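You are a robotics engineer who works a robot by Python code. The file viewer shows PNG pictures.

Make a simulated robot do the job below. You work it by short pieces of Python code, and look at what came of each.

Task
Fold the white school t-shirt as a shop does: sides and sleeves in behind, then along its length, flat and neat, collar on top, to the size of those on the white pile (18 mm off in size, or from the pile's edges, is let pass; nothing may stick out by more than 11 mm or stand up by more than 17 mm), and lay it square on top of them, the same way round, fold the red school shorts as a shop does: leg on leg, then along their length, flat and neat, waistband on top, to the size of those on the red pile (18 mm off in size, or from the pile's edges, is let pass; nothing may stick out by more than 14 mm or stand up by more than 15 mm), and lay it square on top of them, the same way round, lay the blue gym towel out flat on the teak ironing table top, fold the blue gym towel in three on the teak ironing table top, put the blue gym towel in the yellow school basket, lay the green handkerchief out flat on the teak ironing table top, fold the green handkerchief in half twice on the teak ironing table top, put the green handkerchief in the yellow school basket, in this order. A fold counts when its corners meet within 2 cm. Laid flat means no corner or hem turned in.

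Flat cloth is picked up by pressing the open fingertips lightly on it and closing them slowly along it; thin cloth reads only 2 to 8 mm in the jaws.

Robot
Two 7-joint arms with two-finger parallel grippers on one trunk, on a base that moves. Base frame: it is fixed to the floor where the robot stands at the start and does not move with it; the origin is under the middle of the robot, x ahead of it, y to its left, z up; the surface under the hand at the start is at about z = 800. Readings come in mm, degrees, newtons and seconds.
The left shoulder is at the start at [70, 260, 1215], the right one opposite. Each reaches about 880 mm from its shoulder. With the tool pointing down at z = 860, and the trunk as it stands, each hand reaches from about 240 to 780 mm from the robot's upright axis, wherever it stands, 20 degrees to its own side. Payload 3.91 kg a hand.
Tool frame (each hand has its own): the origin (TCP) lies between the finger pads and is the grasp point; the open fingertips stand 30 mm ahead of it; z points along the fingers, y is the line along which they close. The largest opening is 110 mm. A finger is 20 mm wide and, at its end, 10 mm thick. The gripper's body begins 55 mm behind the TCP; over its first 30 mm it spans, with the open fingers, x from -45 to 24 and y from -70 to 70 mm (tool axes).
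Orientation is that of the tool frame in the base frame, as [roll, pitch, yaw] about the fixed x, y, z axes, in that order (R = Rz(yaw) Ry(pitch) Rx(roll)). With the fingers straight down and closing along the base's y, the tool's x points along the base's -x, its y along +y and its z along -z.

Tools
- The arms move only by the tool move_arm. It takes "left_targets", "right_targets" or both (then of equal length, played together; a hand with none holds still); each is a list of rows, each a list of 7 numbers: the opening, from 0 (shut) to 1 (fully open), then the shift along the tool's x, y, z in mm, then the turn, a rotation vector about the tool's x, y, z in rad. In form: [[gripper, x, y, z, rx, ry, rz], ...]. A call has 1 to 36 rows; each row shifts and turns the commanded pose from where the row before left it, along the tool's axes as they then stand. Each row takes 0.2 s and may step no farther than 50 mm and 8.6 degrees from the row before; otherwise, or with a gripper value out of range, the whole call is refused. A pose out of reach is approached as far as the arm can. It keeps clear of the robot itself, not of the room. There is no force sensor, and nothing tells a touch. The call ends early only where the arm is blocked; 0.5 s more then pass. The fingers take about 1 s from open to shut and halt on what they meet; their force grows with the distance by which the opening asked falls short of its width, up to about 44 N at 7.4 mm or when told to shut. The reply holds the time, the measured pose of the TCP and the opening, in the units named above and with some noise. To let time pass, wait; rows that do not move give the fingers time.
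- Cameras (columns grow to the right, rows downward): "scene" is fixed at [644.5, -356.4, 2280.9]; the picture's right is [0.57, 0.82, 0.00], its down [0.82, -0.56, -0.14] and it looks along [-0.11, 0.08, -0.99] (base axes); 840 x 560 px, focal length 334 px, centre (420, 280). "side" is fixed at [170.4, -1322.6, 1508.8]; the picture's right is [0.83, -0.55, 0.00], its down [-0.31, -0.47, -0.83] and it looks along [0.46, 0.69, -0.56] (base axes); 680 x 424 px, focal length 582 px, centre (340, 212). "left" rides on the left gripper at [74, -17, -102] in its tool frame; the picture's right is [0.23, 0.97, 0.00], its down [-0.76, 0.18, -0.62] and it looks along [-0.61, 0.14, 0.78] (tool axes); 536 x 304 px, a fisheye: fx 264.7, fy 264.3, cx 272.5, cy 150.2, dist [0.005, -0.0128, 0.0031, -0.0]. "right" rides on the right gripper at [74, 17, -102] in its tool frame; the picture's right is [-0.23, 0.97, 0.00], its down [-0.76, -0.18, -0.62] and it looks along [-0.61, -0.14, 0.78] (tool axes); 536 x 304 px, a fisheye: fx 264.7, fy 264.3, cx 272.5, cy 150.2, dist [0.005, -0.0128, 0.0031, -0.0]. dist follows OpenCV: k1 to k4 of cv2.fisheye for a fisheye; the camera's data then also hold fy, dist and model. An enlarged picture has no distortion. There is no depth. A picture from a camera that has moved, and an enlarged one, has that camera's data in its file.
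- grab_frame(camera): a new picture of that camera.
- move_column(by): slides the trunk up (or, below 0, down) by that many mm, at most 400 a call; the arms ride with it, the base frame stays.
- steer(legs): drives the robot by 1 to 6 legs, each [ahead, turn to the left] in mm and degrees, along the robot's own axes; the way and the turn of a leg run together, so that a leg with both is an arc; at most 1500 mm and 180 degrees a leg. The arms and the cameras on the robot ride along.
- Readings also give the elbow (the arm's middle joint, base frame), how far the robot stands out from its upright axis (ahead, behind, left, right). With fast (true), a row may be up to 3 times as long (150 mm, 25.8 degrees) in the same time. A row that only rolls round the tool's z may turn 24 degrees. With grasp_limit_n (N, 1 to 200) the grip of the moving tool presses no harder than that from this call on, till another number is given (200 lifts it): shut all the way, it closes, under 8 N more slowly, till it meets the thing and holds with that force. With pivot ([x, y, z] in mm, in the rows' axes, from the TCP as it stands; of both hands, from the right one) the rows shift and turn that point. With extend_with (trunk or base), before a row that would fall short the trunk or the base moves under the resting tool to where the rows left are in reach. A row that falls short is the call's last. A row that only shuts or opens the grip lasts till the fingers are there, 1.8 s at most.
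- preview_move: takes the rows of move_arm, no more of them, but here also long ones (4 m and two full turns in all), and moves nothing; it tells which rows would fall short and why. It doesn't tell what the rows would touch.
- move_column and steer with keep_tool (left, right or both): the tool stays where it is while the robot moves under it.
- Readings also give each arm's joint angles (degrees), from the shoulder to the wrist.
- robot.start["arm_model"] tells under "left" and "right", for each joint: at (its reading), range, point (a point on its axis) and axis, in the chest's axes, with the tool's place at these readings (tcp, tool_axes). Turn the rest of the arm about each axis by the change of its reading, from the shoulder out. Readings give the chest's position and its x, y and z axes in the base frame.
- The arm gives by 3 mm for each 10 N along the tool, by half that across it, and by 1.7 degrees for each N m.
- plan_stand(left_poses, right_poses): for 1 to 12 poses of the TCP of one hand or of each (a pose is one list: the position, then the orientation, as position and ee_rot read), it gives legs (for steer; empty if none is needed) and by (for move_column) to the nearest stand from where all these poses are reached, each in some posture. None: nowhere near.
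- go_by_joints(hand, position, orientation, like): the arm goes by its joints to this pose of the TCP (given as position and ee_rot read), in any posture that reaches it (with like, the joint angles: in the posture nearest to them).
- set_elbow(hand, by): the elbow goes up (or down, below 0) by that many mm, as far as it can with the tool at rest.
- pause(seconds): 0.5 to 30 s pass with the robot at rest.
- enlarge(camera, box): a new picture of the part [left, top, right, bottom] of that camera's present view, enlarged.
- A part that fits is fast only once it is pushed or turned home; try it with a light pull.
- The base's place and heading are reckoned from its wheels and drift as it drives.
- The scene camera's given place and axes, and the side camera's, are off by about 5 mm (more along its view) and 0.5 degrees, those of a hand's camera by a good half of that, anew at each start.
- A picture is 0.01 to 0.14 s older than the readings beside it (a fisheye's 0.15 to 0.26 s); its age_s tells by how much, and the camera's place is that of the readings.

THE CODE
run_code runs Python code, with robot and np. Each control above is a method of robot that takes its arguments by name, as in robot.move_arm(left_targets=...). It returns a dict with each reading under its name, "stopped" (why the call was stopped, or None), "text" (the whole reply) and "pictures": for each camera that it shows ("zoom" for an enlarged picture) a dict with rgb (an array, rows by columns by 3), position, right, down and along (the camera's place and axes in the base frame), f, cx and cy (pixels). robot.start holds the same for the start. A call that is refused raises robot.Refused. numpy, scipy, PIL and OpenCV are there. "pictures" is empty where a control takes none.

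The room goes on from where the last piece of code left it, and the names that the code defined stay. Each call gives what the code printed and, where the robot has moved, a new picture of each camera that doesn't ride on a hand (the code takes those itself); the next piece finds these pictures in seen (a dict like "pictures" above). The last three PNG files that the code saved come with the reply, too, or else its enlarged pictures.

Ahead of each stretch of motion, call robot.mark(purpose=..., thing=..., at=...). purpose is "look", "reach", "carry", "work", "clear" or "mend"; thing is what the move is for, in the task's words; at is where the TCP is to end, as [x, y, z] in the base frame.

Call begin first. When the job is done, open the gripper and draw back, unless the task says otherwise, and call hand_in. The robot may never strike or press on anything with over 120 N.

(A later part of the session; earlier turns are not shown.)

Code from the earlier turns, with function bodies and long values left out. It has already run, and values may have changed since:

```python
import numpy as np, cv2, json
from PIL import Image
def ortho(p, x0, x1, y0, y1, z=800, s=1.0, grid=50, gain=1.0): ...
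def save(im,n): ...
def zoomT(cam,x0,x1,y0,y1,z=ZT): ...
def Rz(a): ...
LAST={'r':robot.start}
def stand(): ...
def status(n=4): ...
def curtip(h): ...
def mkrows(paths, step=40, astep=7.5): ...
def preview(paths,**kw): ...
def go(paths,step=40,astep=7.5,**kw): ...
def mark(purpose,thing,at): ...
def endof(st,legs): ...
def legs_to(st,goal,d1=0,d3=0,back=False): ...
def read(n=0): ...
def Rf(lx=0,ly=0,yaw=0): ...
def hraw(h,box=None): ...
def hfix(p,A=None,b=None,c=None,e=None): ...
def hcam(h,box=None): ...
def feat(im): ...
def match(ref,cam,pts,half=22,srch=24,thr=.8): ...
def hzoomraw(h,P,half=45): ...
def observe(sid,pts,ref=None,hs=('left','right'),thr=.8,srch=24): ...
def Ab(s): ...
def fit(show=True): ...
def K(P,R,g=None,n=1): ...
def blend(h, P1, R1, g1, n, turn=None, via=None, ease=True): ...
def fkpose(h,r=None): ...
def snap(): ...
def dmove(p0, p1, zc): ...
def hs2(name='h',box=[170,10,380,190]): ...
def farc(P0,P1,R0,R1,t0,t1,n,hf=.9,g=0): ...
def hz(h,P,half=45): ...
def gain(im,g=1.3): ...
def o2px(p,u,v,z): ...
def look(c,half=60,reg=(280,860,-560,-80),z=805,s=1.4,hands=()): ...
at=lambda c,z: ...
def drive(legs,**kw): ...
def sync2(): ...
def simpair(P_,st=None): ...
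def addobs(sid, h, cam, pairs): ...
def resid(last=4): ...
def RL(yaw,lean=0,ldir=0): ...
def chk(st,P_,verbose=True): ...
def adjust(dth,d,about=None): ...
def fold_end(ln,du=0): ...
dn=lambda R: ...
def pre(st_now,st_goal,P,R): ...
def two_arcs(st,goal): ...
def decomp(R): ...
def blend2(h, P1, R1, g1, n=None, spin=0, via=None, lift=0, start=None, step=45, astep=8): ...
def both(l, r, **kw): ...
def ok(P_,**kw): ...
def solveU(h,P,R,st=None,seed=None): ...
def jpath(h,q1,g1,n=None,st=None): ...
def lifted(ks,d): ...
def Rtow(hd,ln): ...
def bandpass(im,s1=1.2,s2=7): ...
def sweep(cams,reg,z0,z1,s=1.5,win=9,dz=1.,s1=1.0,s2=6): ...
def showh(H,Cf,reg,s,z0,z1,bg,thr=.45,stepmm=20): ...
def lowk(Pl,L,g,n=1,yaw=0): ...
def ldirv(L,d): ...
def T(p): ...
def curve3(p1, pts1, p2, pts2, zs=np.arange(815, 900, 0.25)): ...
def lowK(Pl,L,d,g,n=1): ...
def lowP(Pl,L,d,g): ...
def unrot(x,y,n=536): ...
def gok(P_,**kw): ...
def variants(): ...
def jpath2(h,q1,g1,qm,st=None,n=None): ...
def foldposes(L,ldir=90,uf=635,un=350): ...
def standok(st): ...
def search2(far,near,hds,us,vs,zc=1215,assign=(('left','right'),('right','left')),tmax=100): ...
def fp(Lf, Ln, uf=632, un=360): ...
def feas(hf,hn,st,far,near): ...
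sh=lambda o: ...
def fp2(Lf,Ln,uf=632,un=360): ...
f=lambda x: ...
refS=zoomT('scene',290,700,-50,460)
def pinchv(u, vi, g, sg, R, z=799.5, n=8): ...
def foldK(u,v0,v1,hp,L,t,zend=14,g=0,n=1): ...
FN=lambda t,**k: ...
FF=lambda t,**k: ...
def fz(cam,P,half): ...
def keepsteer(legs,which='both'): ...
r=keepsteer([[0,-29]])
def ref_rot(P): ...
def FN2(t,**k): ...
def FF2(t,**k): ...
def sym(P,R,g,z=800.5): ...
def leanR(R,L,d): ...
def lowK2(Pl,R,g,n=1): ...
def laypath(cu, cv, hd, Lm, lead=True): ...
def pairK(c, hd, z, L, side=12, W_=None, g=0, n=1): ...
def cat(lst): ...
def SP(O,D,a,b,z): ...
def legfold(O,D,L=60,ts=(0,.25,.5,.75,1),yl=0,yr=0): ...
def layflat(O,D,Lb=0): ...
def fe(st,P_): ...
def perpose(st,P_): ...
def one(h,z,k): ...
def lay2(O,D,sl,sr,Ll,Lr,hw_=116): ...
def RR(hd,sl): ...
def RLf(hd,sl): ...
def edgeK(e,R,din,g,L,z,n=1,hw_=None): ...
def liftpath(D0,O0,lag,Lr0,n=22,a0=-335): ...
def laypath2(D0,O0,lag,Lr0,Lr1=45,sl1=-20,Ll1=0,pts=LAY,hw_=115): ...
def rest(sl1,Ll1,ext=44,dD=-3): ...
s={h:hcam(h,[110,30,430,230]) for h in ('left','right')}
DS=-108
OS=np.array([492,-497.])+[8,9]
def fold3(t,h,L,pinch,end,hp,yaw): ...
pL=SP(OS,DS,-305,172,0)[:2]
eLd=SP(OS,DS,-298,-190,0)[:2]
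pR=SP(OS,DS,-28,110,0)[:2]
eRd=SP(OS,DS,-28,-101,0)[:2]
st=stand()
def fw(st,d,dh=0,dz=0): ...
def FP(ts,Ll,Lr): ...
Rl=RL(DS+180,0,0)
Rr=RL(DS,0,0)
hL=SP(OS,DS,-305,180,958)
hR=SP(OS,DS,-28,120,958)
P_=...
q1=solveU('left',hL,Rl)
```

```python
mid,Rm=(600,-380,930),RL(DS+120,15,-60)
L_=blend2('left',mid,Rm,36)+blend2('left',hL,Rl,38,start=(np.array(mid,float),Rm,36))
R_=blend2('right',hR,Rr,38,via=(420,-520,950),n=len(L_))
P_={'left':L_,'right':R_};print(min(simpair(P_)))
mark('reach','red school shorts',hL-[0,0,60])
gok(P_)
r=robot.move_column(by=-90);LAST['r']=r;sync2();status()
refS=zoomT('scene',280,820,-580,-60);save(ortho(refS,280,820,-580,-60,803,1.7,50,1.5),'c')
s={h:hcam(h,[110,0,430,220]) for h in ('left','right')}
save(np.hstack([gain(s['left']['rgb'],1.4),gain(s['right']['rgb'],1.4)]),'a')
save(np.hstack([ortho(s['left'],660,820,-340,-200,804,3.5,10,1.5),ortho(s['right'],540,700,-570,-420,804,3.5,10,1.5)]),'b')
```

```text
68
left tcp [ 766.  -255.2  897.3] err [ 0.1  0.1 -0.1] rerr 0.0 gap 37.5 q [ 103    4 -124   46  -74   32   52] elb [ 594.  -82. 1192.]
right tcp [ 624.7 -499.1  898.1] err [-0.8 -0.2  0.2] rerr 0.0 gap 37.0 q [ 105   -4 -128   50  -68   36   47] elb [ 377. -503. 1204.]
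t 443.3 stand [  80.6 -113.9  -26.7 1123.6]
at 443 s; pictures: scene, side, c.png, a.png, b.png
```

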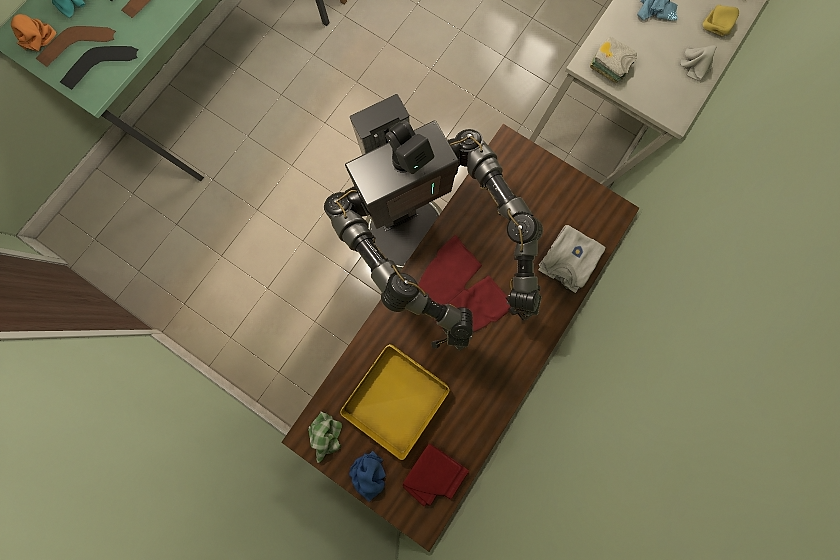

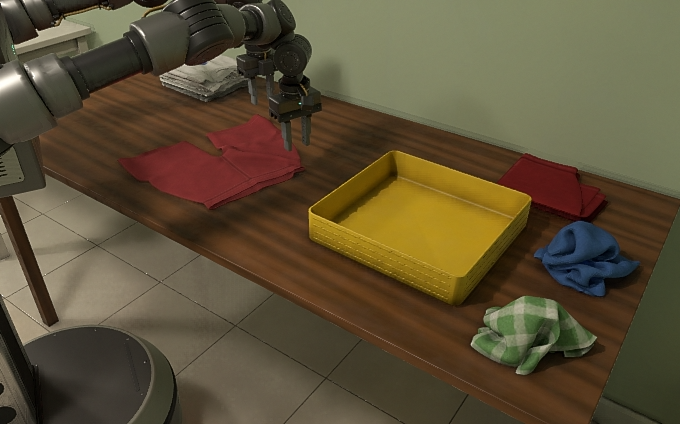

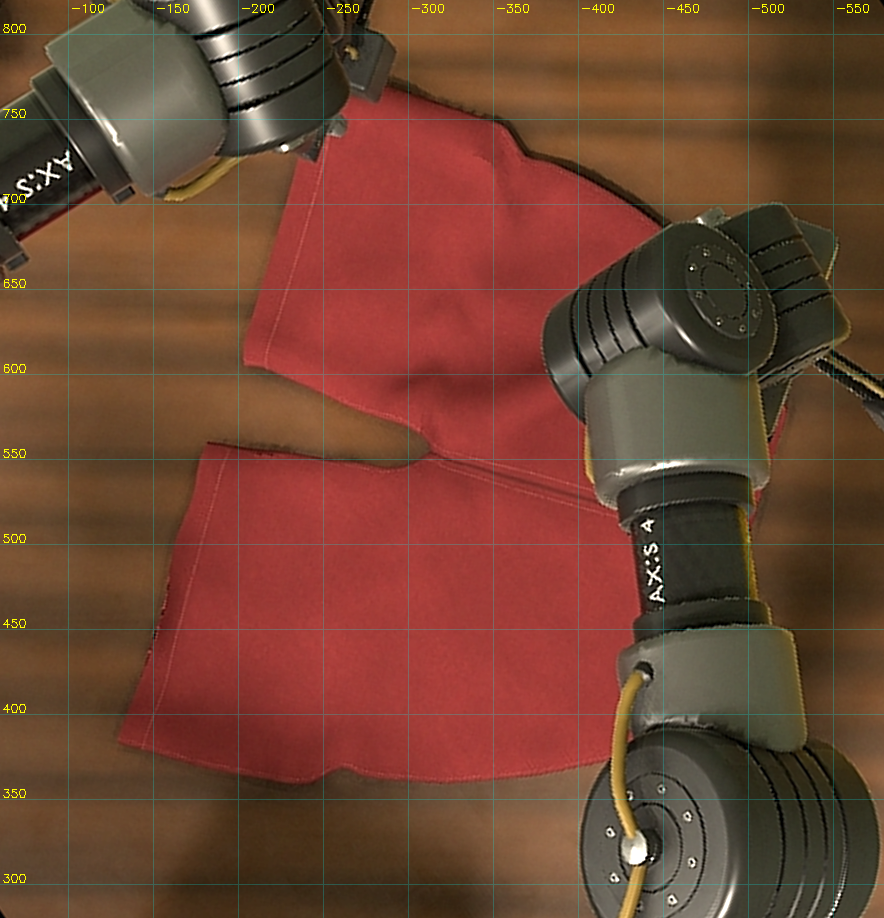

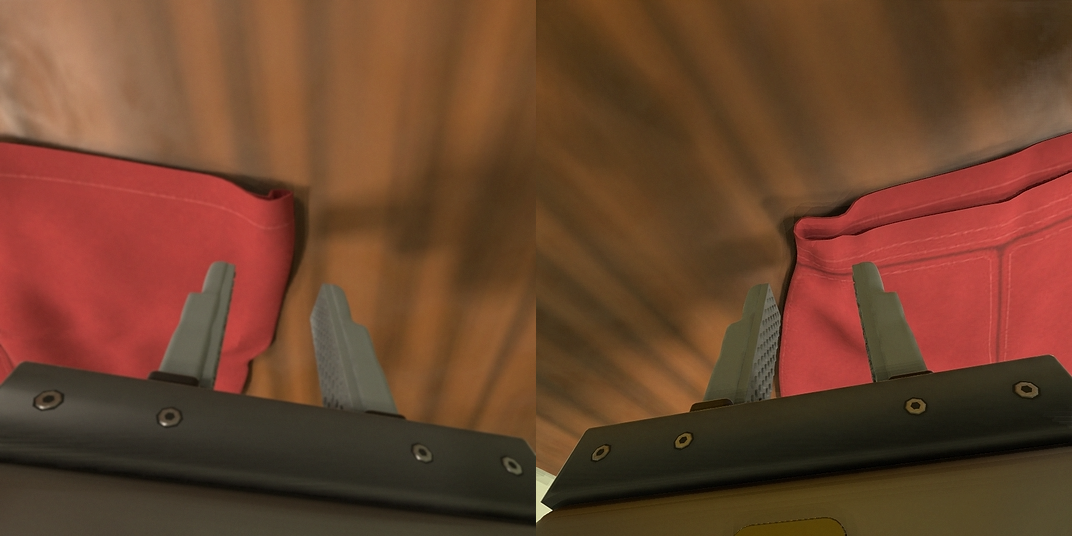

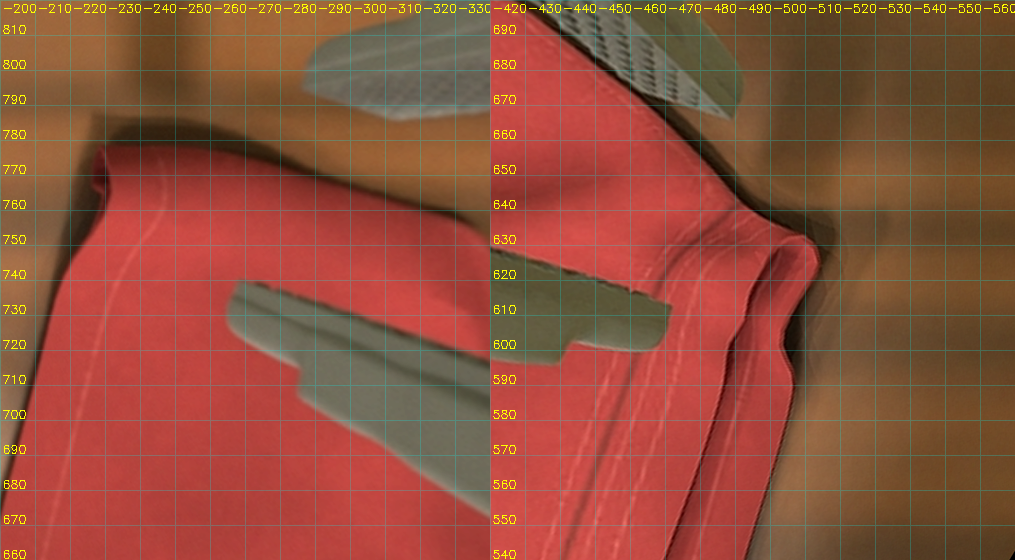

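```python
a=hcam('left');b=hcam('right')
reg=(340,800,-560,-100)
save(np.hstack([ortho(q,*reg,802,1.5,20,1.5) for q in(a,b)]),'a')
save(ortho(refS,*reg,802,1.5,20,1.5),'c')
ps=fz('side',(540,-340,805),105);save(gain(ps['rgb'],1.5),'b')
```

```text
at 443 s; pictures: a.png, c.png, b.png
```

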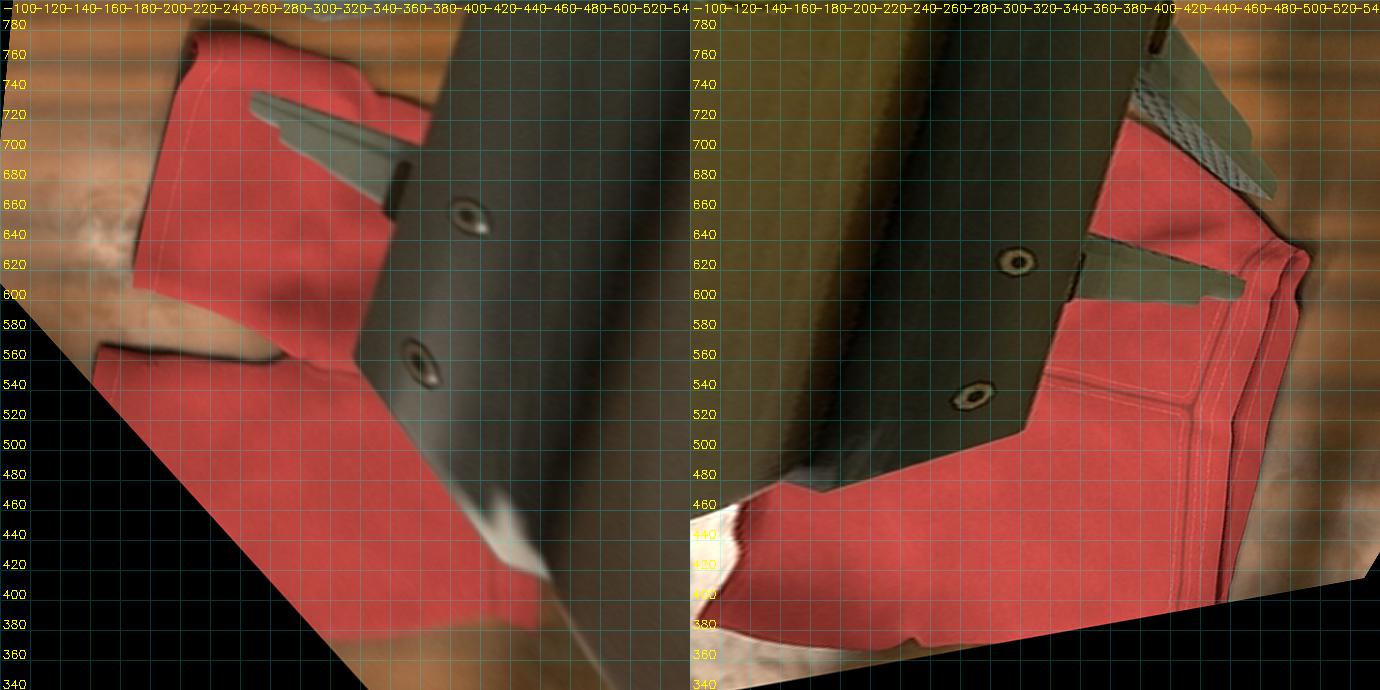

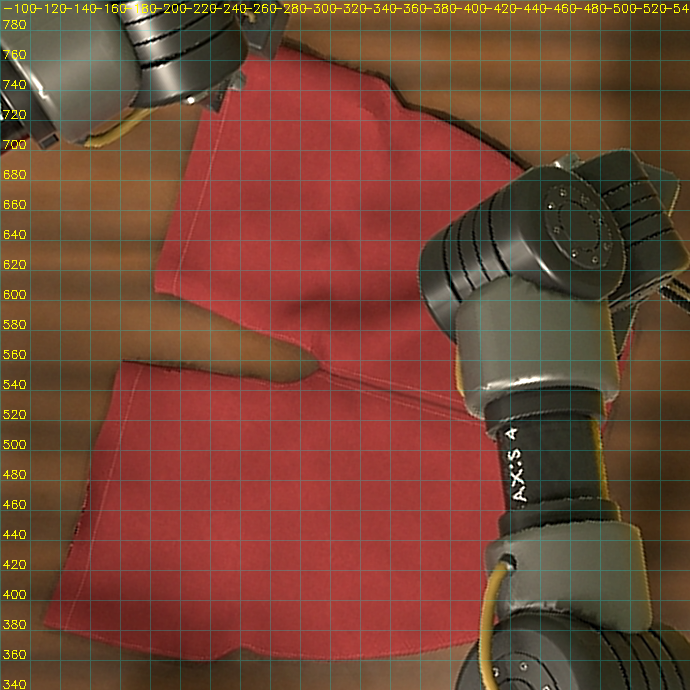

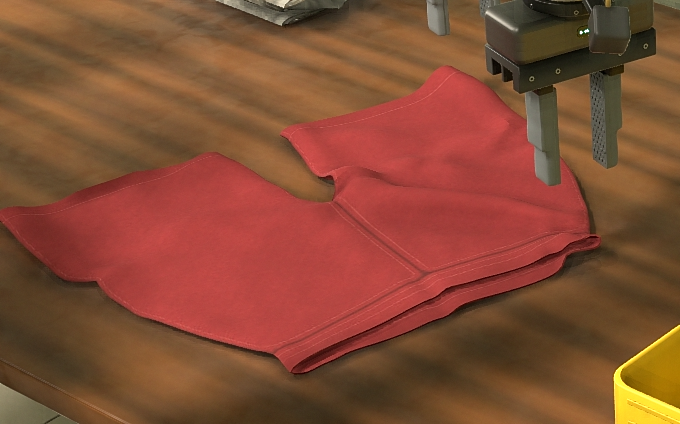

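```python
adjust(0,(-6,-14));print(stand())
eL=np.array([773,-261.]);eR=np.array([638,-501.])
P_={}
for h,e_,R_,a in(('left',eL,RL(DS+184,0,0),166),('right',eR,RL(DS-8,0,0),154)):
    P_[h]=[edgeK(e_,R_,22,38,0,842,1,a),edgeK(e_,R_,22,38,1,818,1,a),edgeK(e_,R_,22,38,2,806,1,a),edgeK(e_,R_,22,38,2,799.3,1,a),edgeK(e_,R_,22,18,3,799.3,4,a),edgeK(e_,R_,22,5,4,799.3,4,a),edgeK(e_,R_,20,0,4,800.5,2,a)]
mark('reach','red school shorts',(755,-255,831))
gok(P_);status()
s=hs2('a',[170,60,380,190]);save(gain(np.array(Image.open('a.png')),1.4),'a')
ps=fz('side',(680,-380,805),70);save(gain(ps['rgb'],1.5),'b')
```

```text
(np.float64(74.60022856591341), np.float64(-127.87746654609764), np.float64(-26.68810818405924), np.float64(1123.6))
left tcp [ 756.8 -255.7  832.8] err [1.2 1.  1.7] rerr 0.4 gap 2.7 q [  95    3 -124   39  -74   32   51] elb [ 591. -104. 1139.]
right tcp [ 621.8 -492.   833.7] err [-0.1  1.1  2.6] rerr 0.3 gap 3.3 q [  97  -10 -133   39  -67   41   53] elb [ 392. -477. 1147.]
t 451.4 stand [  74.9 -127.6  -26.7 1121.5]
at 451 s; pictures: scene, side, a.png, b.png
```

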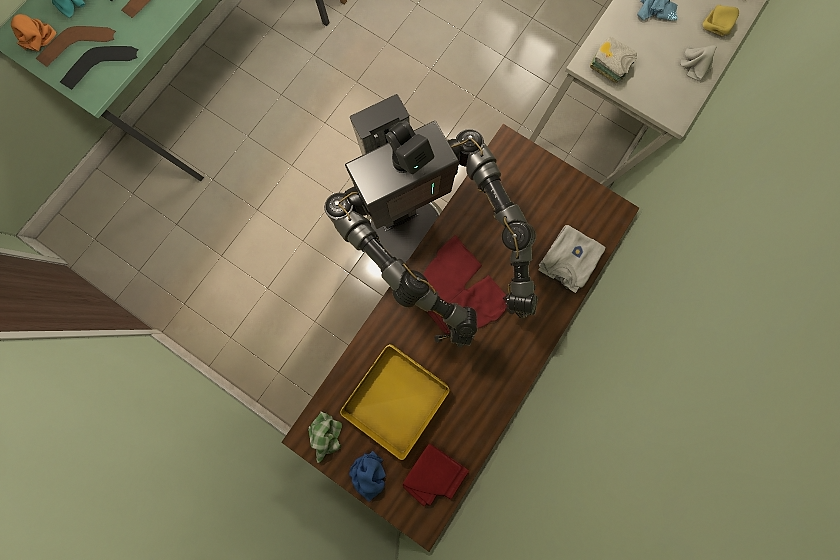

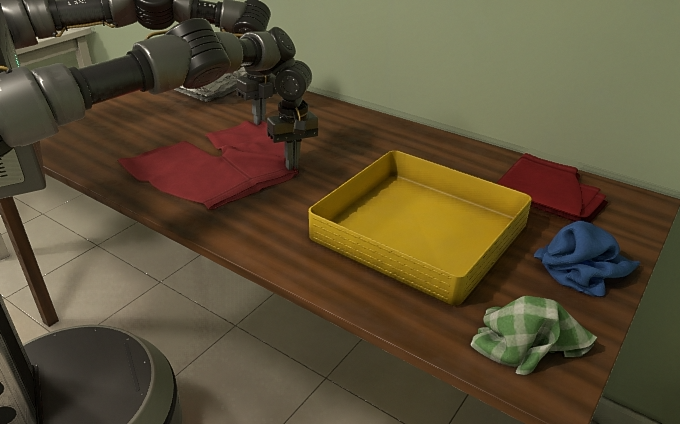

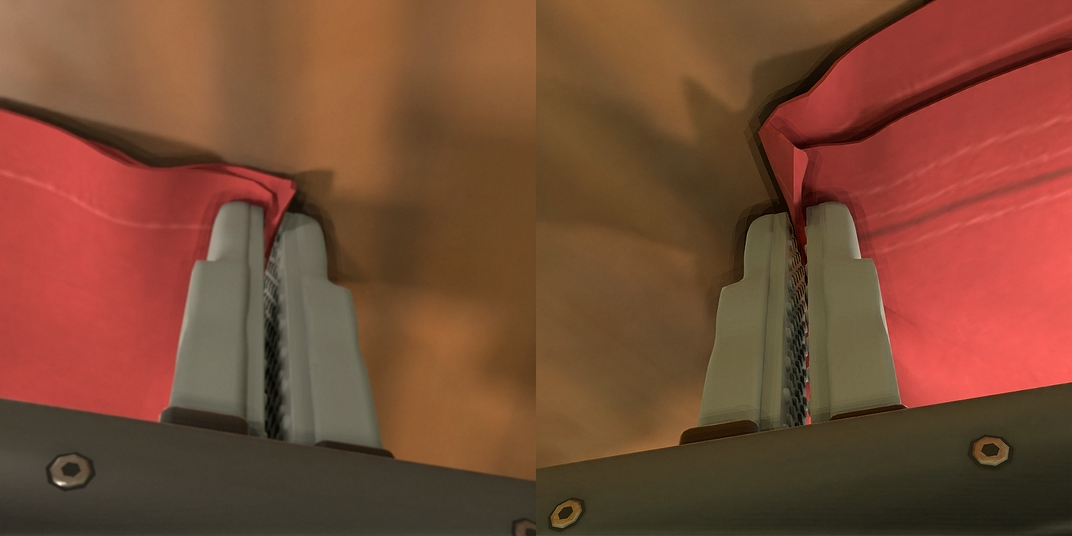

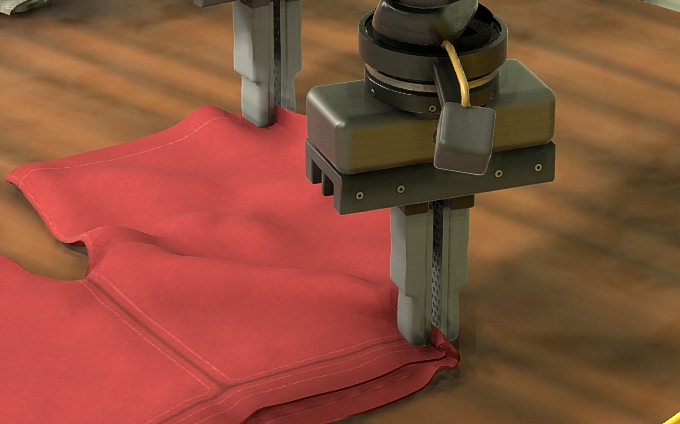

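```python
DS=-107.7;OS=np.array([496.5,-494.])
pL=curtip('left')[:2];pR=curtip('right')[:2];eLd=np.array([411,-158.]);eRd=np.array([400,-443.5]);print(pL,pR)
def fold4(t,h,L,g=0,n=1,zend=18):
    pinch,end,hp,y0,y1=(pL,eLd,148,DS+184,DS+182) if h=='left' else (pR,eRd,84,DS-8,DS+4)
    w=1-abs(2*t-1)**1.2;z=801+(hp*w if t<=.5 else zend+(hp-zend)*w)
    P=pinch+(end-pinch)*t;Lk=-4+(L+4)*min(1,t*1.08)
    return K((*P,z),RL(y0+(y1-y0)*t,Lk,DS+90),g,n)
mark('work','red school shorts',(*(pL+eLd)/2,975))
ts=[.03,.08,.14,.2,.27,.34,.41,.47]
gok({h:[fold4(t,h,55 if h=='left' else 58) for t in ts] for h in('left','right')})
c_before={h:curtip(h) for h in('left','right')}
keepsteer([[-230,0]],'both');sync2();status();print({h:(curtip(h)-c_before[h]).round(1) for h in c_before})
p=zoomT('scene',280,820,-580,-60);save(ortho(p,280,820,-580,-60,803,1.7,50,1.5),'c')
ps=fz('side',(520,-320,840),105);save(gain(ps['rgb'],1.5),'b')
a=hcam('left');b=hcam('right');reg=(340,660,-540,-100)
save(np.hstack([ortho(q,*reg,802,1.6,20,1.5) for q in(a,b)]),'a')
```

```text
[ 753.59 -256.16] [ 620.02 -492.23]
left tcp [ 580.5 -204.7  971.1] err [-0.1  0.8 -1. ] rerr 0.0 gap 2.6 q [ 114    8 -124   69  -61    8   75] elb [ 379.   43. 1258.]
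right tcp [ 505.4 -461.7  910.2] err [-0.2  0.1  0.9] rerr 0.0 gap 3.1 q [ 101    3 -118   50  -55    7   48] elb [ 154. -450. 1184.]
t 459.4 stand [-130.5  -25.9  -26.5 1120.9]
{'left': array([0.4, 0.6, 1.1]), 'right': array([2.2, 3.2, 0.6])}
at 459 s; pictures: scene, side, c.png, b.png, a.png
```

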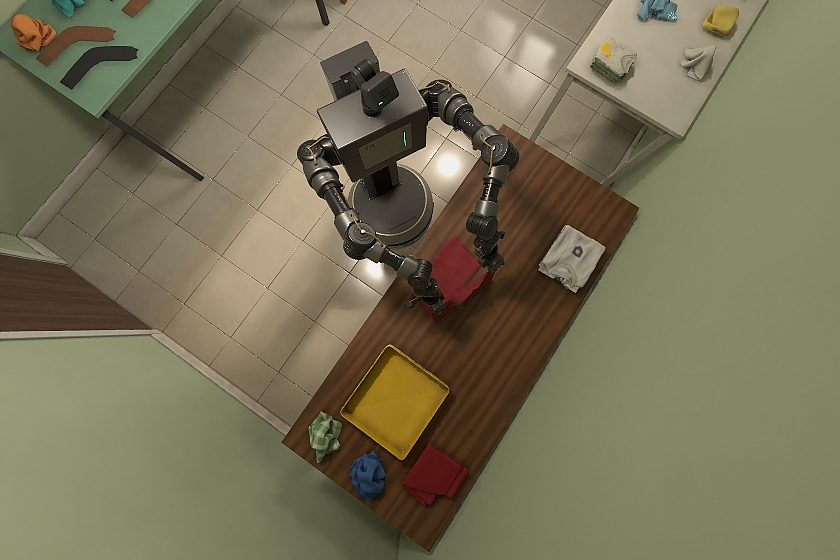

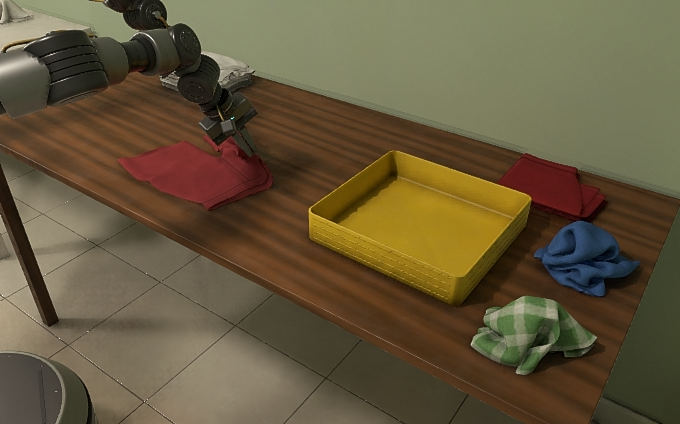

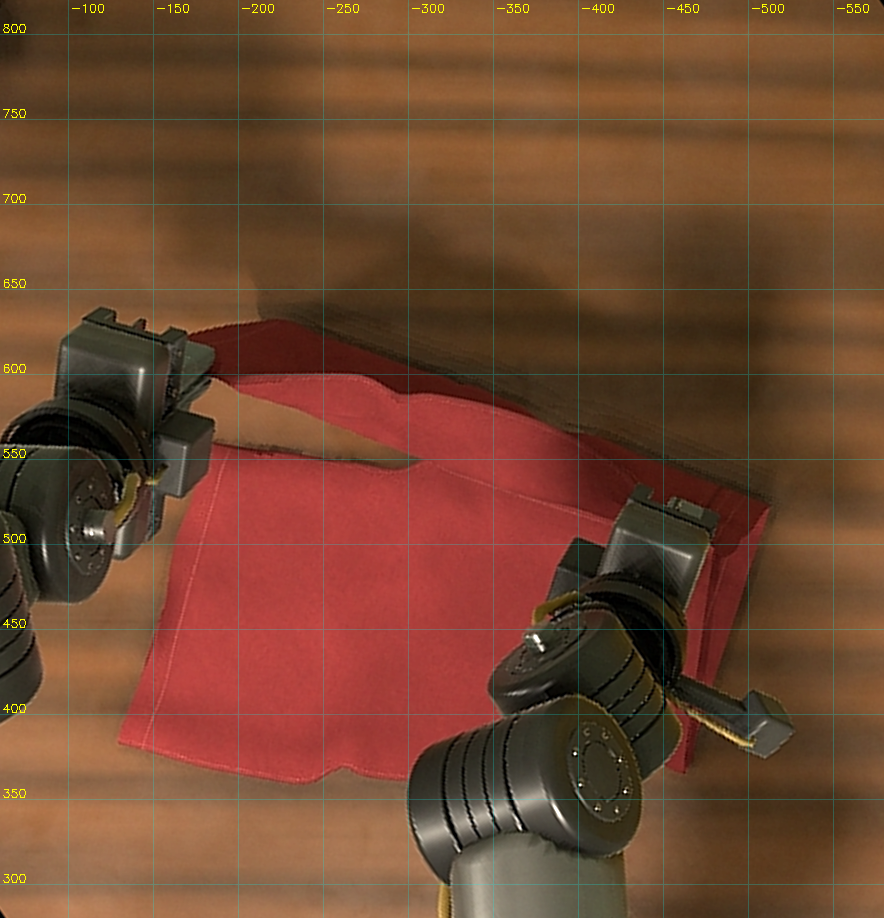

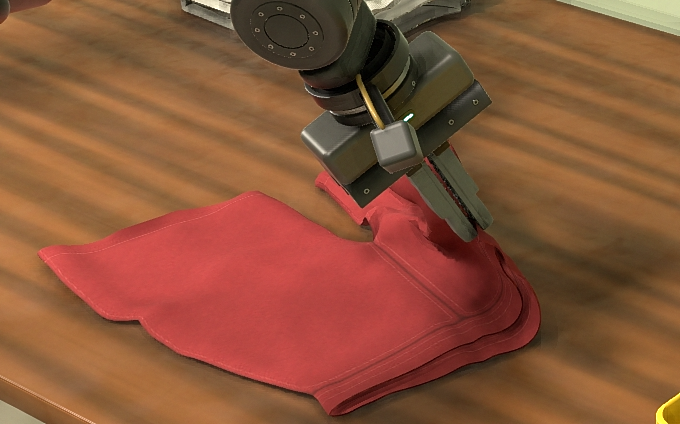

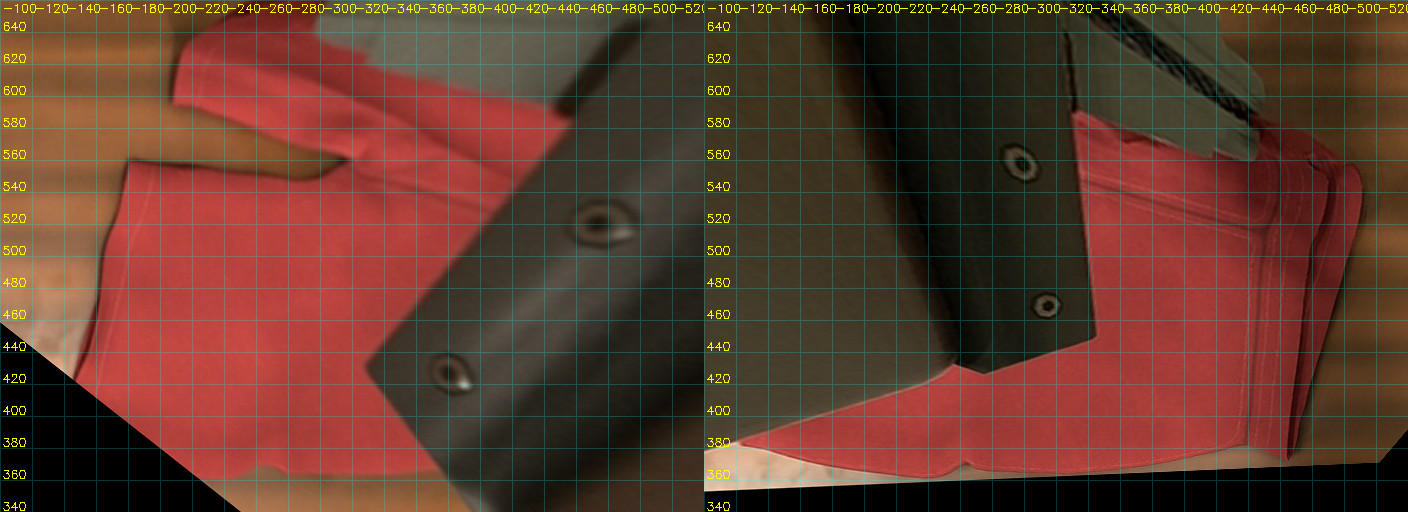

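```python
ts=[.54,.61,.68,.74,.8,.85,.9,.93]
zl=[156,155,147,134,116,98,72,54]
L_=[]
for t,z in zip(ts,zl):
    k=fold4(t,'left',55);P=k[0]+k[1][:,2]*30;P[2]=801+z;L_.append(K(P,k[1],0))
P_={'left':L_,'right':[fold4(t,'right',58) for t in ts]}
mark('work','red school shorts',(*eLd,836))
gok(P_);status();print(curtip('left'),curtip('right'))
p=zoomT('scene',300,660,-540,-100);save(ortho(p,300,660,-540,-100,805,2,50,1.5),'c')
ps=fz('side',(470,-320,820),85);save(gain(ps['rgb'],1.5),'b')
s=hs2('a',[110,20,430,220]);save(gain(np.array(Image.open('a.png')),1.4),'a')
```

```text
left tcp [ 412.2 -155.9  872.6] err [0.6 1.5 0.4] rerr 0.2 gap 2.6 q [ 112  -12 -141  122  -78  -43  153] elb [ 318.  -64. 1232.]
right tcp [ 390.2 -438.7  846.1] err [-1.   0.4  0.3] rerr 0.4 gap 2.8 q [  96   24 -125  106  -28  -55   51] elb [  79. -563. 1142.]
t 461.5 stand [-130.1  -25.7  -26.5 1120.8]
[ 434.98 -164.87  855.  ] [ 415.4  -446.91  829.93]
at 462 s; pictures: scene, side, c.png, b.png, a.png
```

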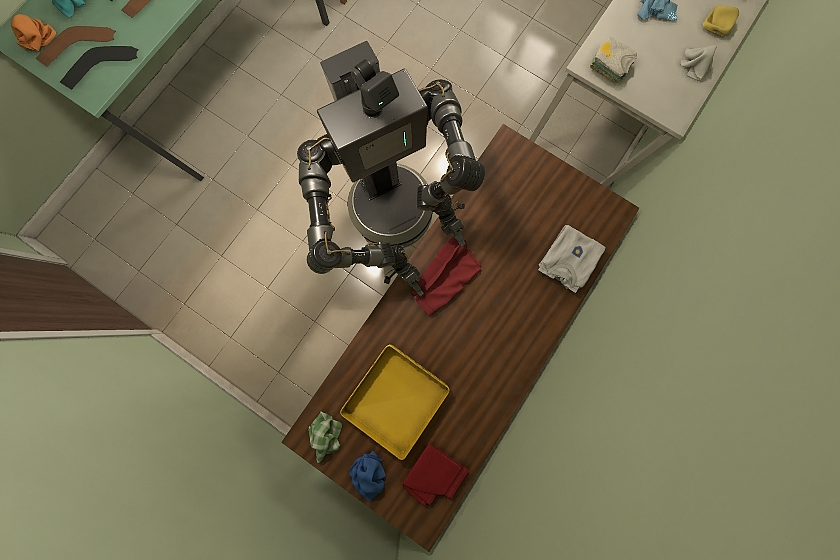

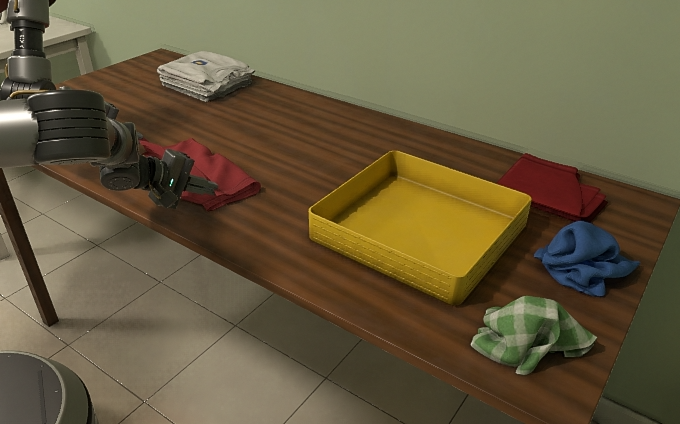

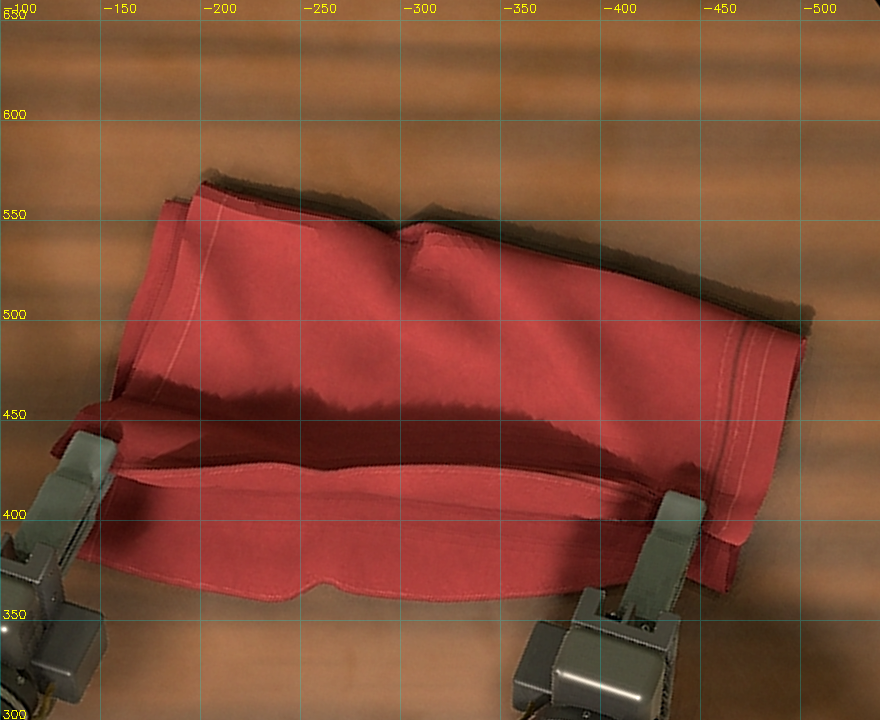

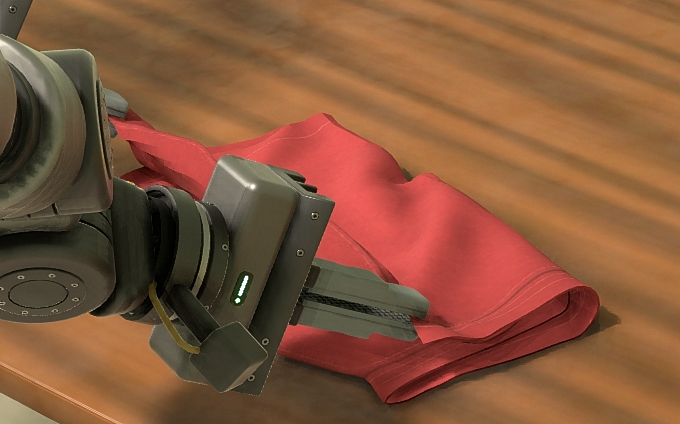

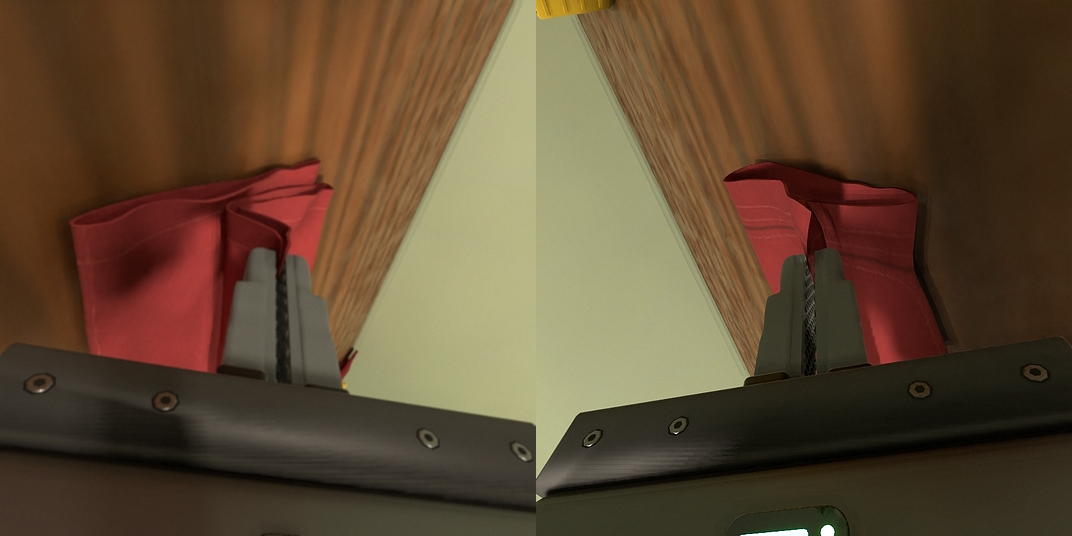

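```python
RlE=RL(DS+182,55,DS+90);RrE=RL(DS+4,56,DS+90)
gok({'left':[K((425,-160,841),RlE,0),K((417,-157,829),RlE,0),K((410,-154,820),RlE,0)],'right':[K((410,-445.5,826),RrE,0),K((405,-444.5,823),RrE,0),K((401,-443.5,821),RrE,0)]});status()
p=zoomT('scene',300,660,-540,-100);save(ortho(p,300,660,-540,-100,805,2,50,1.5),'c')
ps=fz('side',(470,-320,820),85);save(gain(ps['rgb'],1.5),'b')
s=hs2('a',[110,20,430,220]);save(gain(np.array(Image.open('a.png')),1.4),'a')
```

```text
left tcp [ 387.1 -147.9  837.4] err [ 0.5 -1.4  0.2] rerr 0.4 gap 2.6 q [ 106  -18 -145  123  -84  -45  166] elb [ 300. -102. 1193.]
right tcp [ 376.4 -435.1  838.5] err [-0.9  0.8  0.7] rerr 0.3 gap 2.8 q [  96   24 -125  108  -30  -55   52] elb [  76. -566. 1135.]
t 462.6 stand [-130.5  -26.3  -26.5 1120.8]
at 463 s; pictures: scene, side, c.png, b.png, a.png
```

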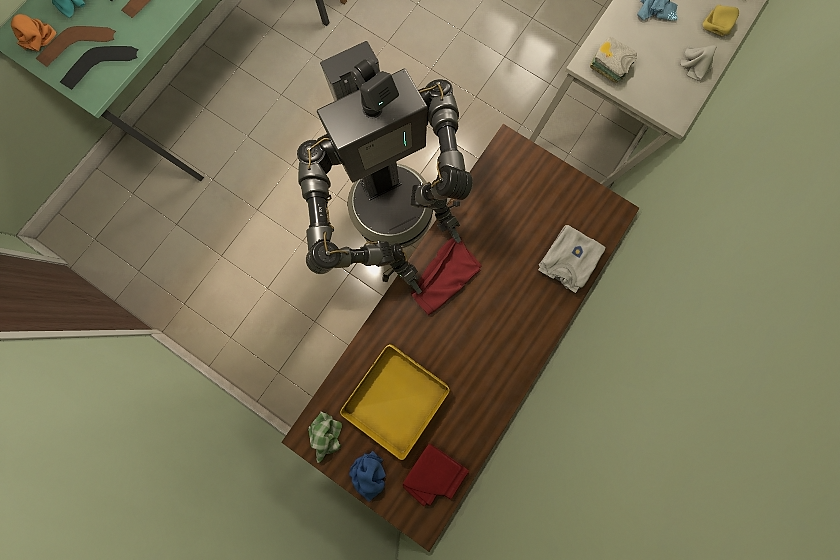

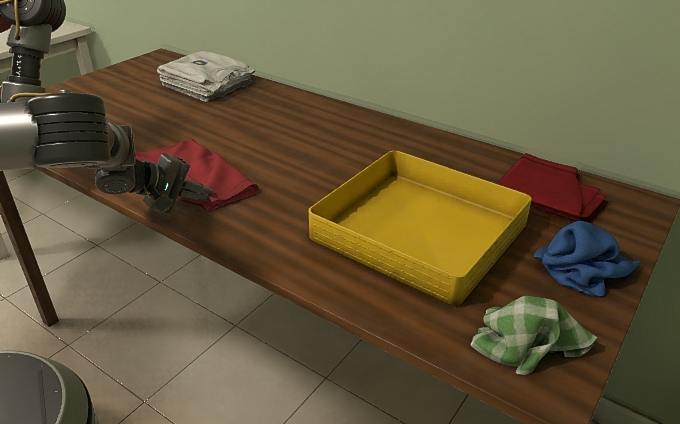

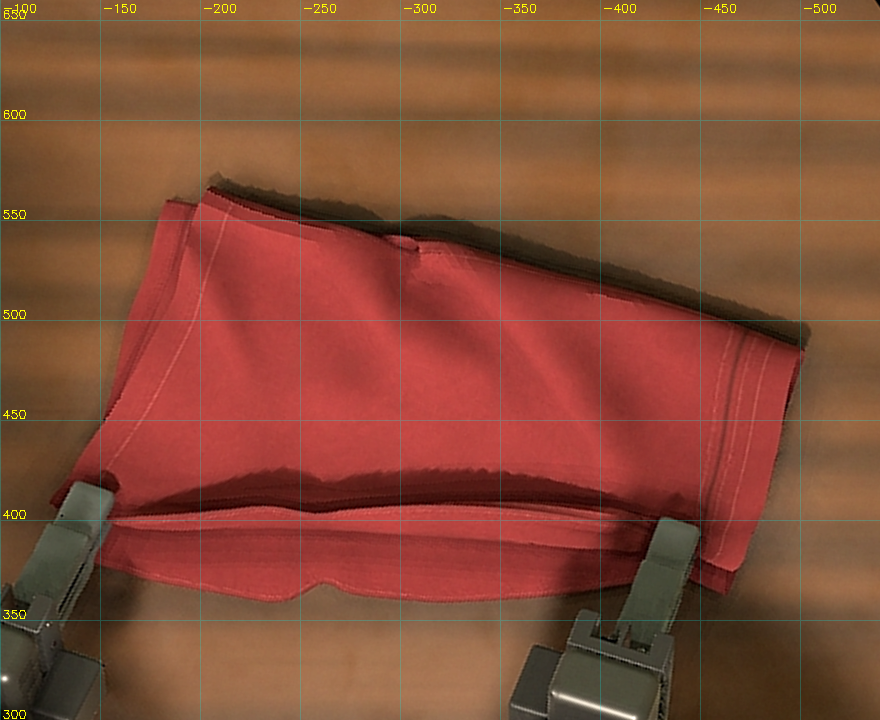

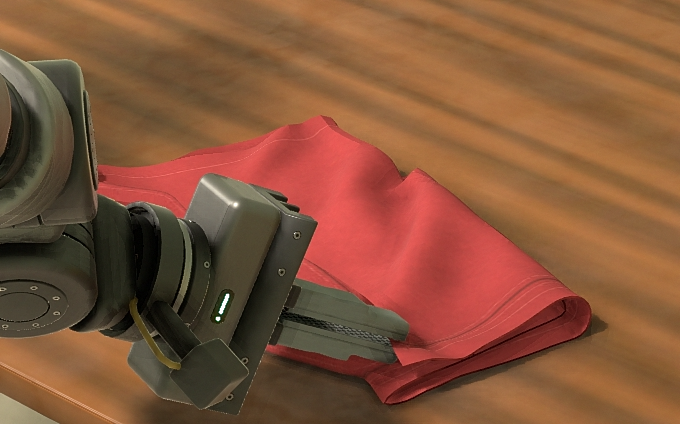

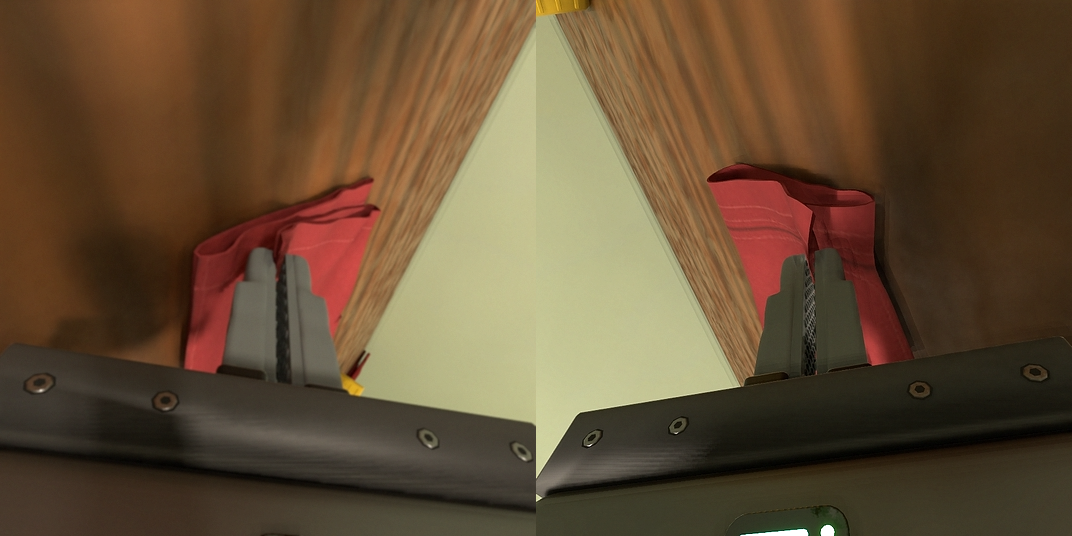

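```python
gok({'left':[K((409,-160,820),RlE,0),K((408,-166,820),RlE,0)]});status()
p=zoomT('scene',300,660,-540,-100);save(ortho(p,300,660,-540,-100,805,2,50,1.5),'c')
ps=fz('side',(470,-320,820),85);save(gain(ps['rgb'],1.5),'b')
s=hs2('a',[110,20,430,220]);save(gain(np.array(Image.open('a.png')),1.4),'a')
```

```text
left tcp [ 385.3 -157.9  836.2] err [ 0.7  0.6 -1. ] rerr 0.4 gap 2.6 q [ 106  -18 -143  121  -84  -44  163] elb [ 298. -101. 1192.]
right tcp [ 376.7 -435.6  838.5] err [-0.7  0.3  0.7] rerr 0.3 gap 2.8 q [  96   24 -125  107  -30  -55   52] elb [  76. -566. 1135.]
t 463.8 stand [-130.3  -26.1  -26.5 1120.7]
at 464 s; pictures: scene, side, c.png, b.png, a.png
```

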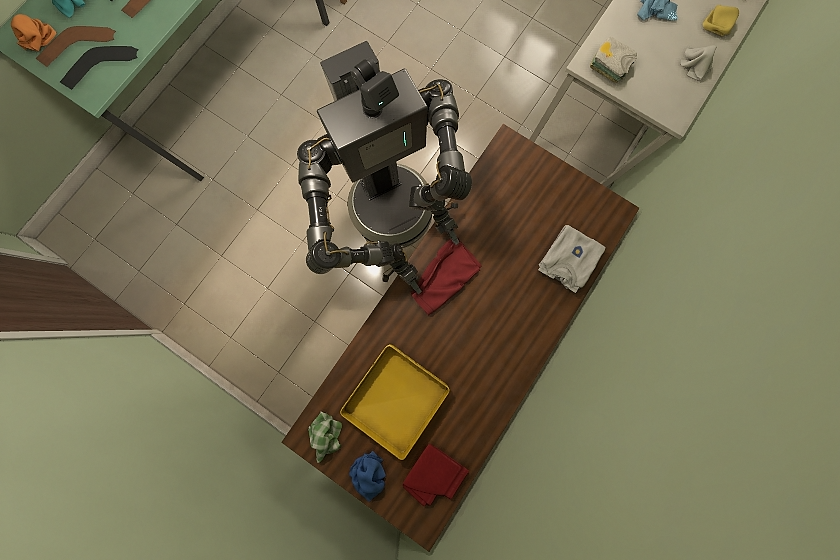

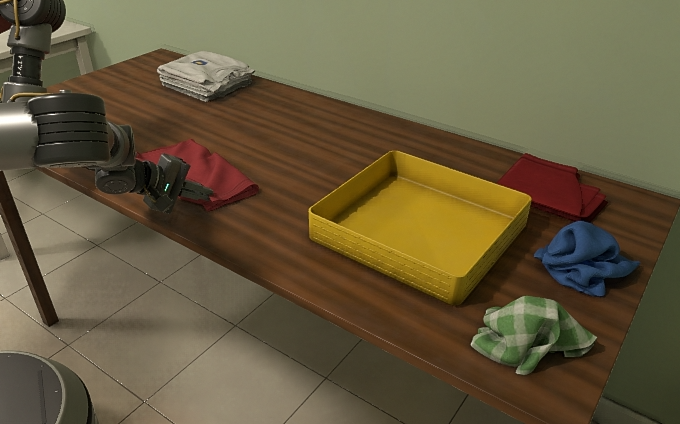

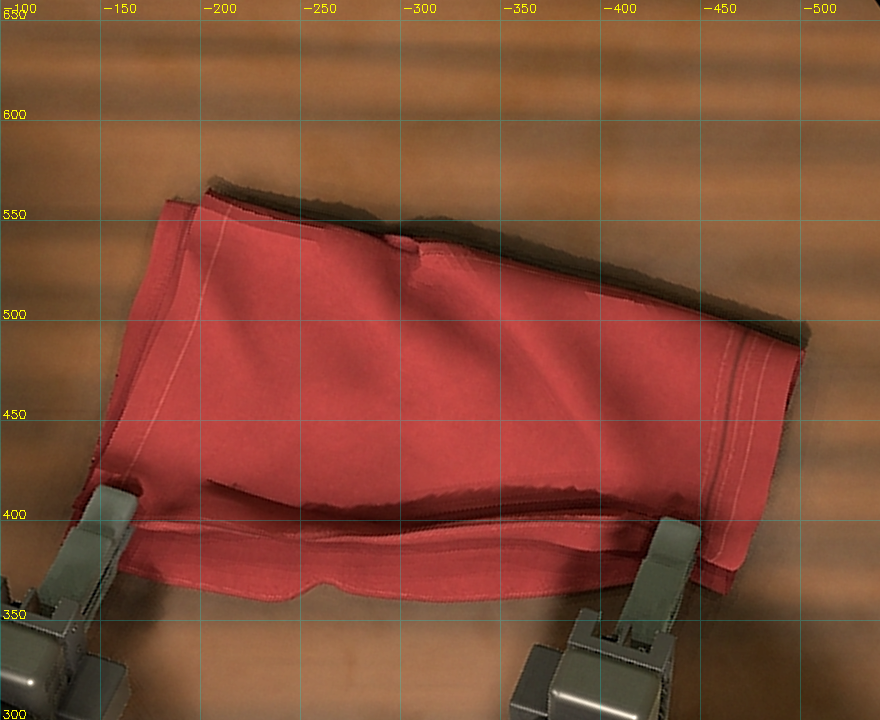

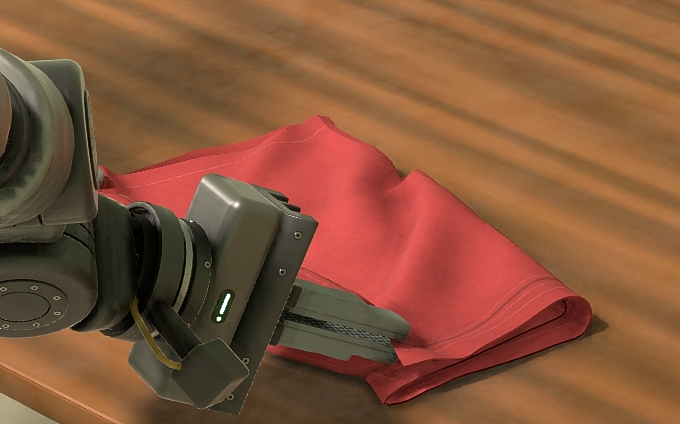

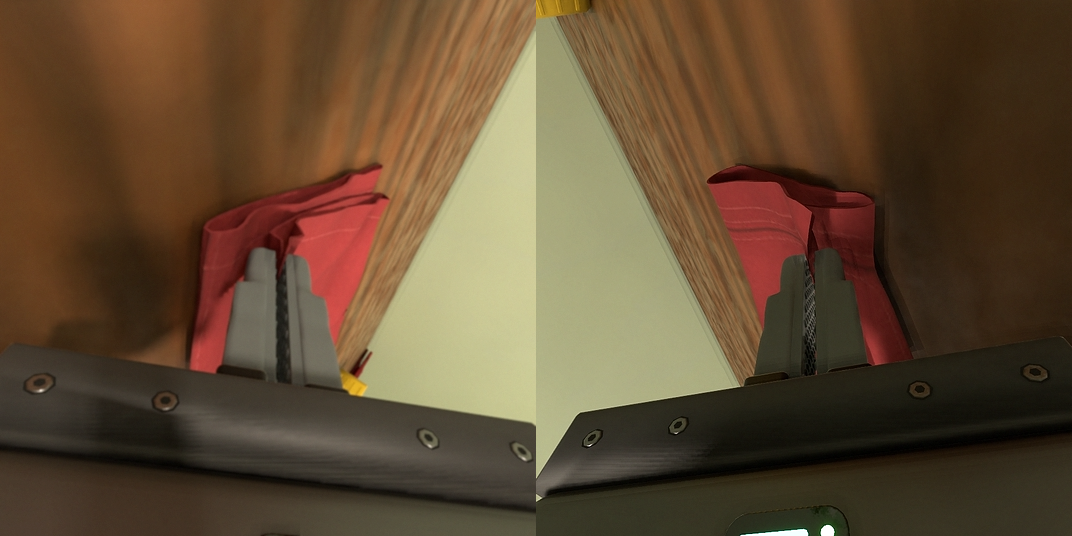

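```python
bv=Rz(DS)[:,1];av=Rz(DS)[:,0]
PlL=np.array([406,-165,819.]);PlR=np.array([402,-437.5,820.])
mark('clear','red school shorts',(340,-300,860))
def rel(Pl,yaw,L0):
    f=lambda d,dz,L,g:lowK2(Pl-bv*d+[0,0,dz],RL(yaw,L,DS+90),g)
    return [f(0,0,L0,0),f(0,0,L0,8),f(0,0,L0,16),f(0,0,L0,24),f(6,-1,L0-2,24),f(16,-2,L0-4,24),f(28,-3,L0-6,24),f(40,-2,L0-8,24),f(50,10,L0-13,24),f(52,34,L0-19,24)]
P_={'left':rel(PlL,DS+182,55),'right':rel(PlR,DS+4,56)}
o,t=ok(P_);print(t[:300])
if o:
    go(P_);status()
    p=zoomT('scene',300,660,-540,-100);save(ortho(p,300,660,-540,-100,805,2,50,1.5),'c')
    ps=fz('side',(470,-320,820),85);save(gain(ps['rgb'],1.5),'b')
    s=hs2('a',[110,20,430,220]);save(gain(np.array(Image.open('a.png')),1.4),'a')
```

```text
every row is in reach
left tcp [ 351.1 -145.   883.7] err [ 2.   1.4 -0.6] rerr 0.3 gap 24.3 q [ 117   -3 -127  129  -70  -26  140] elb [ 340.  -17. 1274.]
right tcp [ 342.5 -418.1  886.1] err [-2.1  0.2  0.9] rerr 0.4 gap 24.0 q [ 106   22 -116  110  -58  -29   72] elb [  77. -554. 1205.]
t 466.3 stand [-130.7  -26.2  -26.5 1120.2]
at 466 s; pictures: scene, side, c.png, b.png, a.png
```

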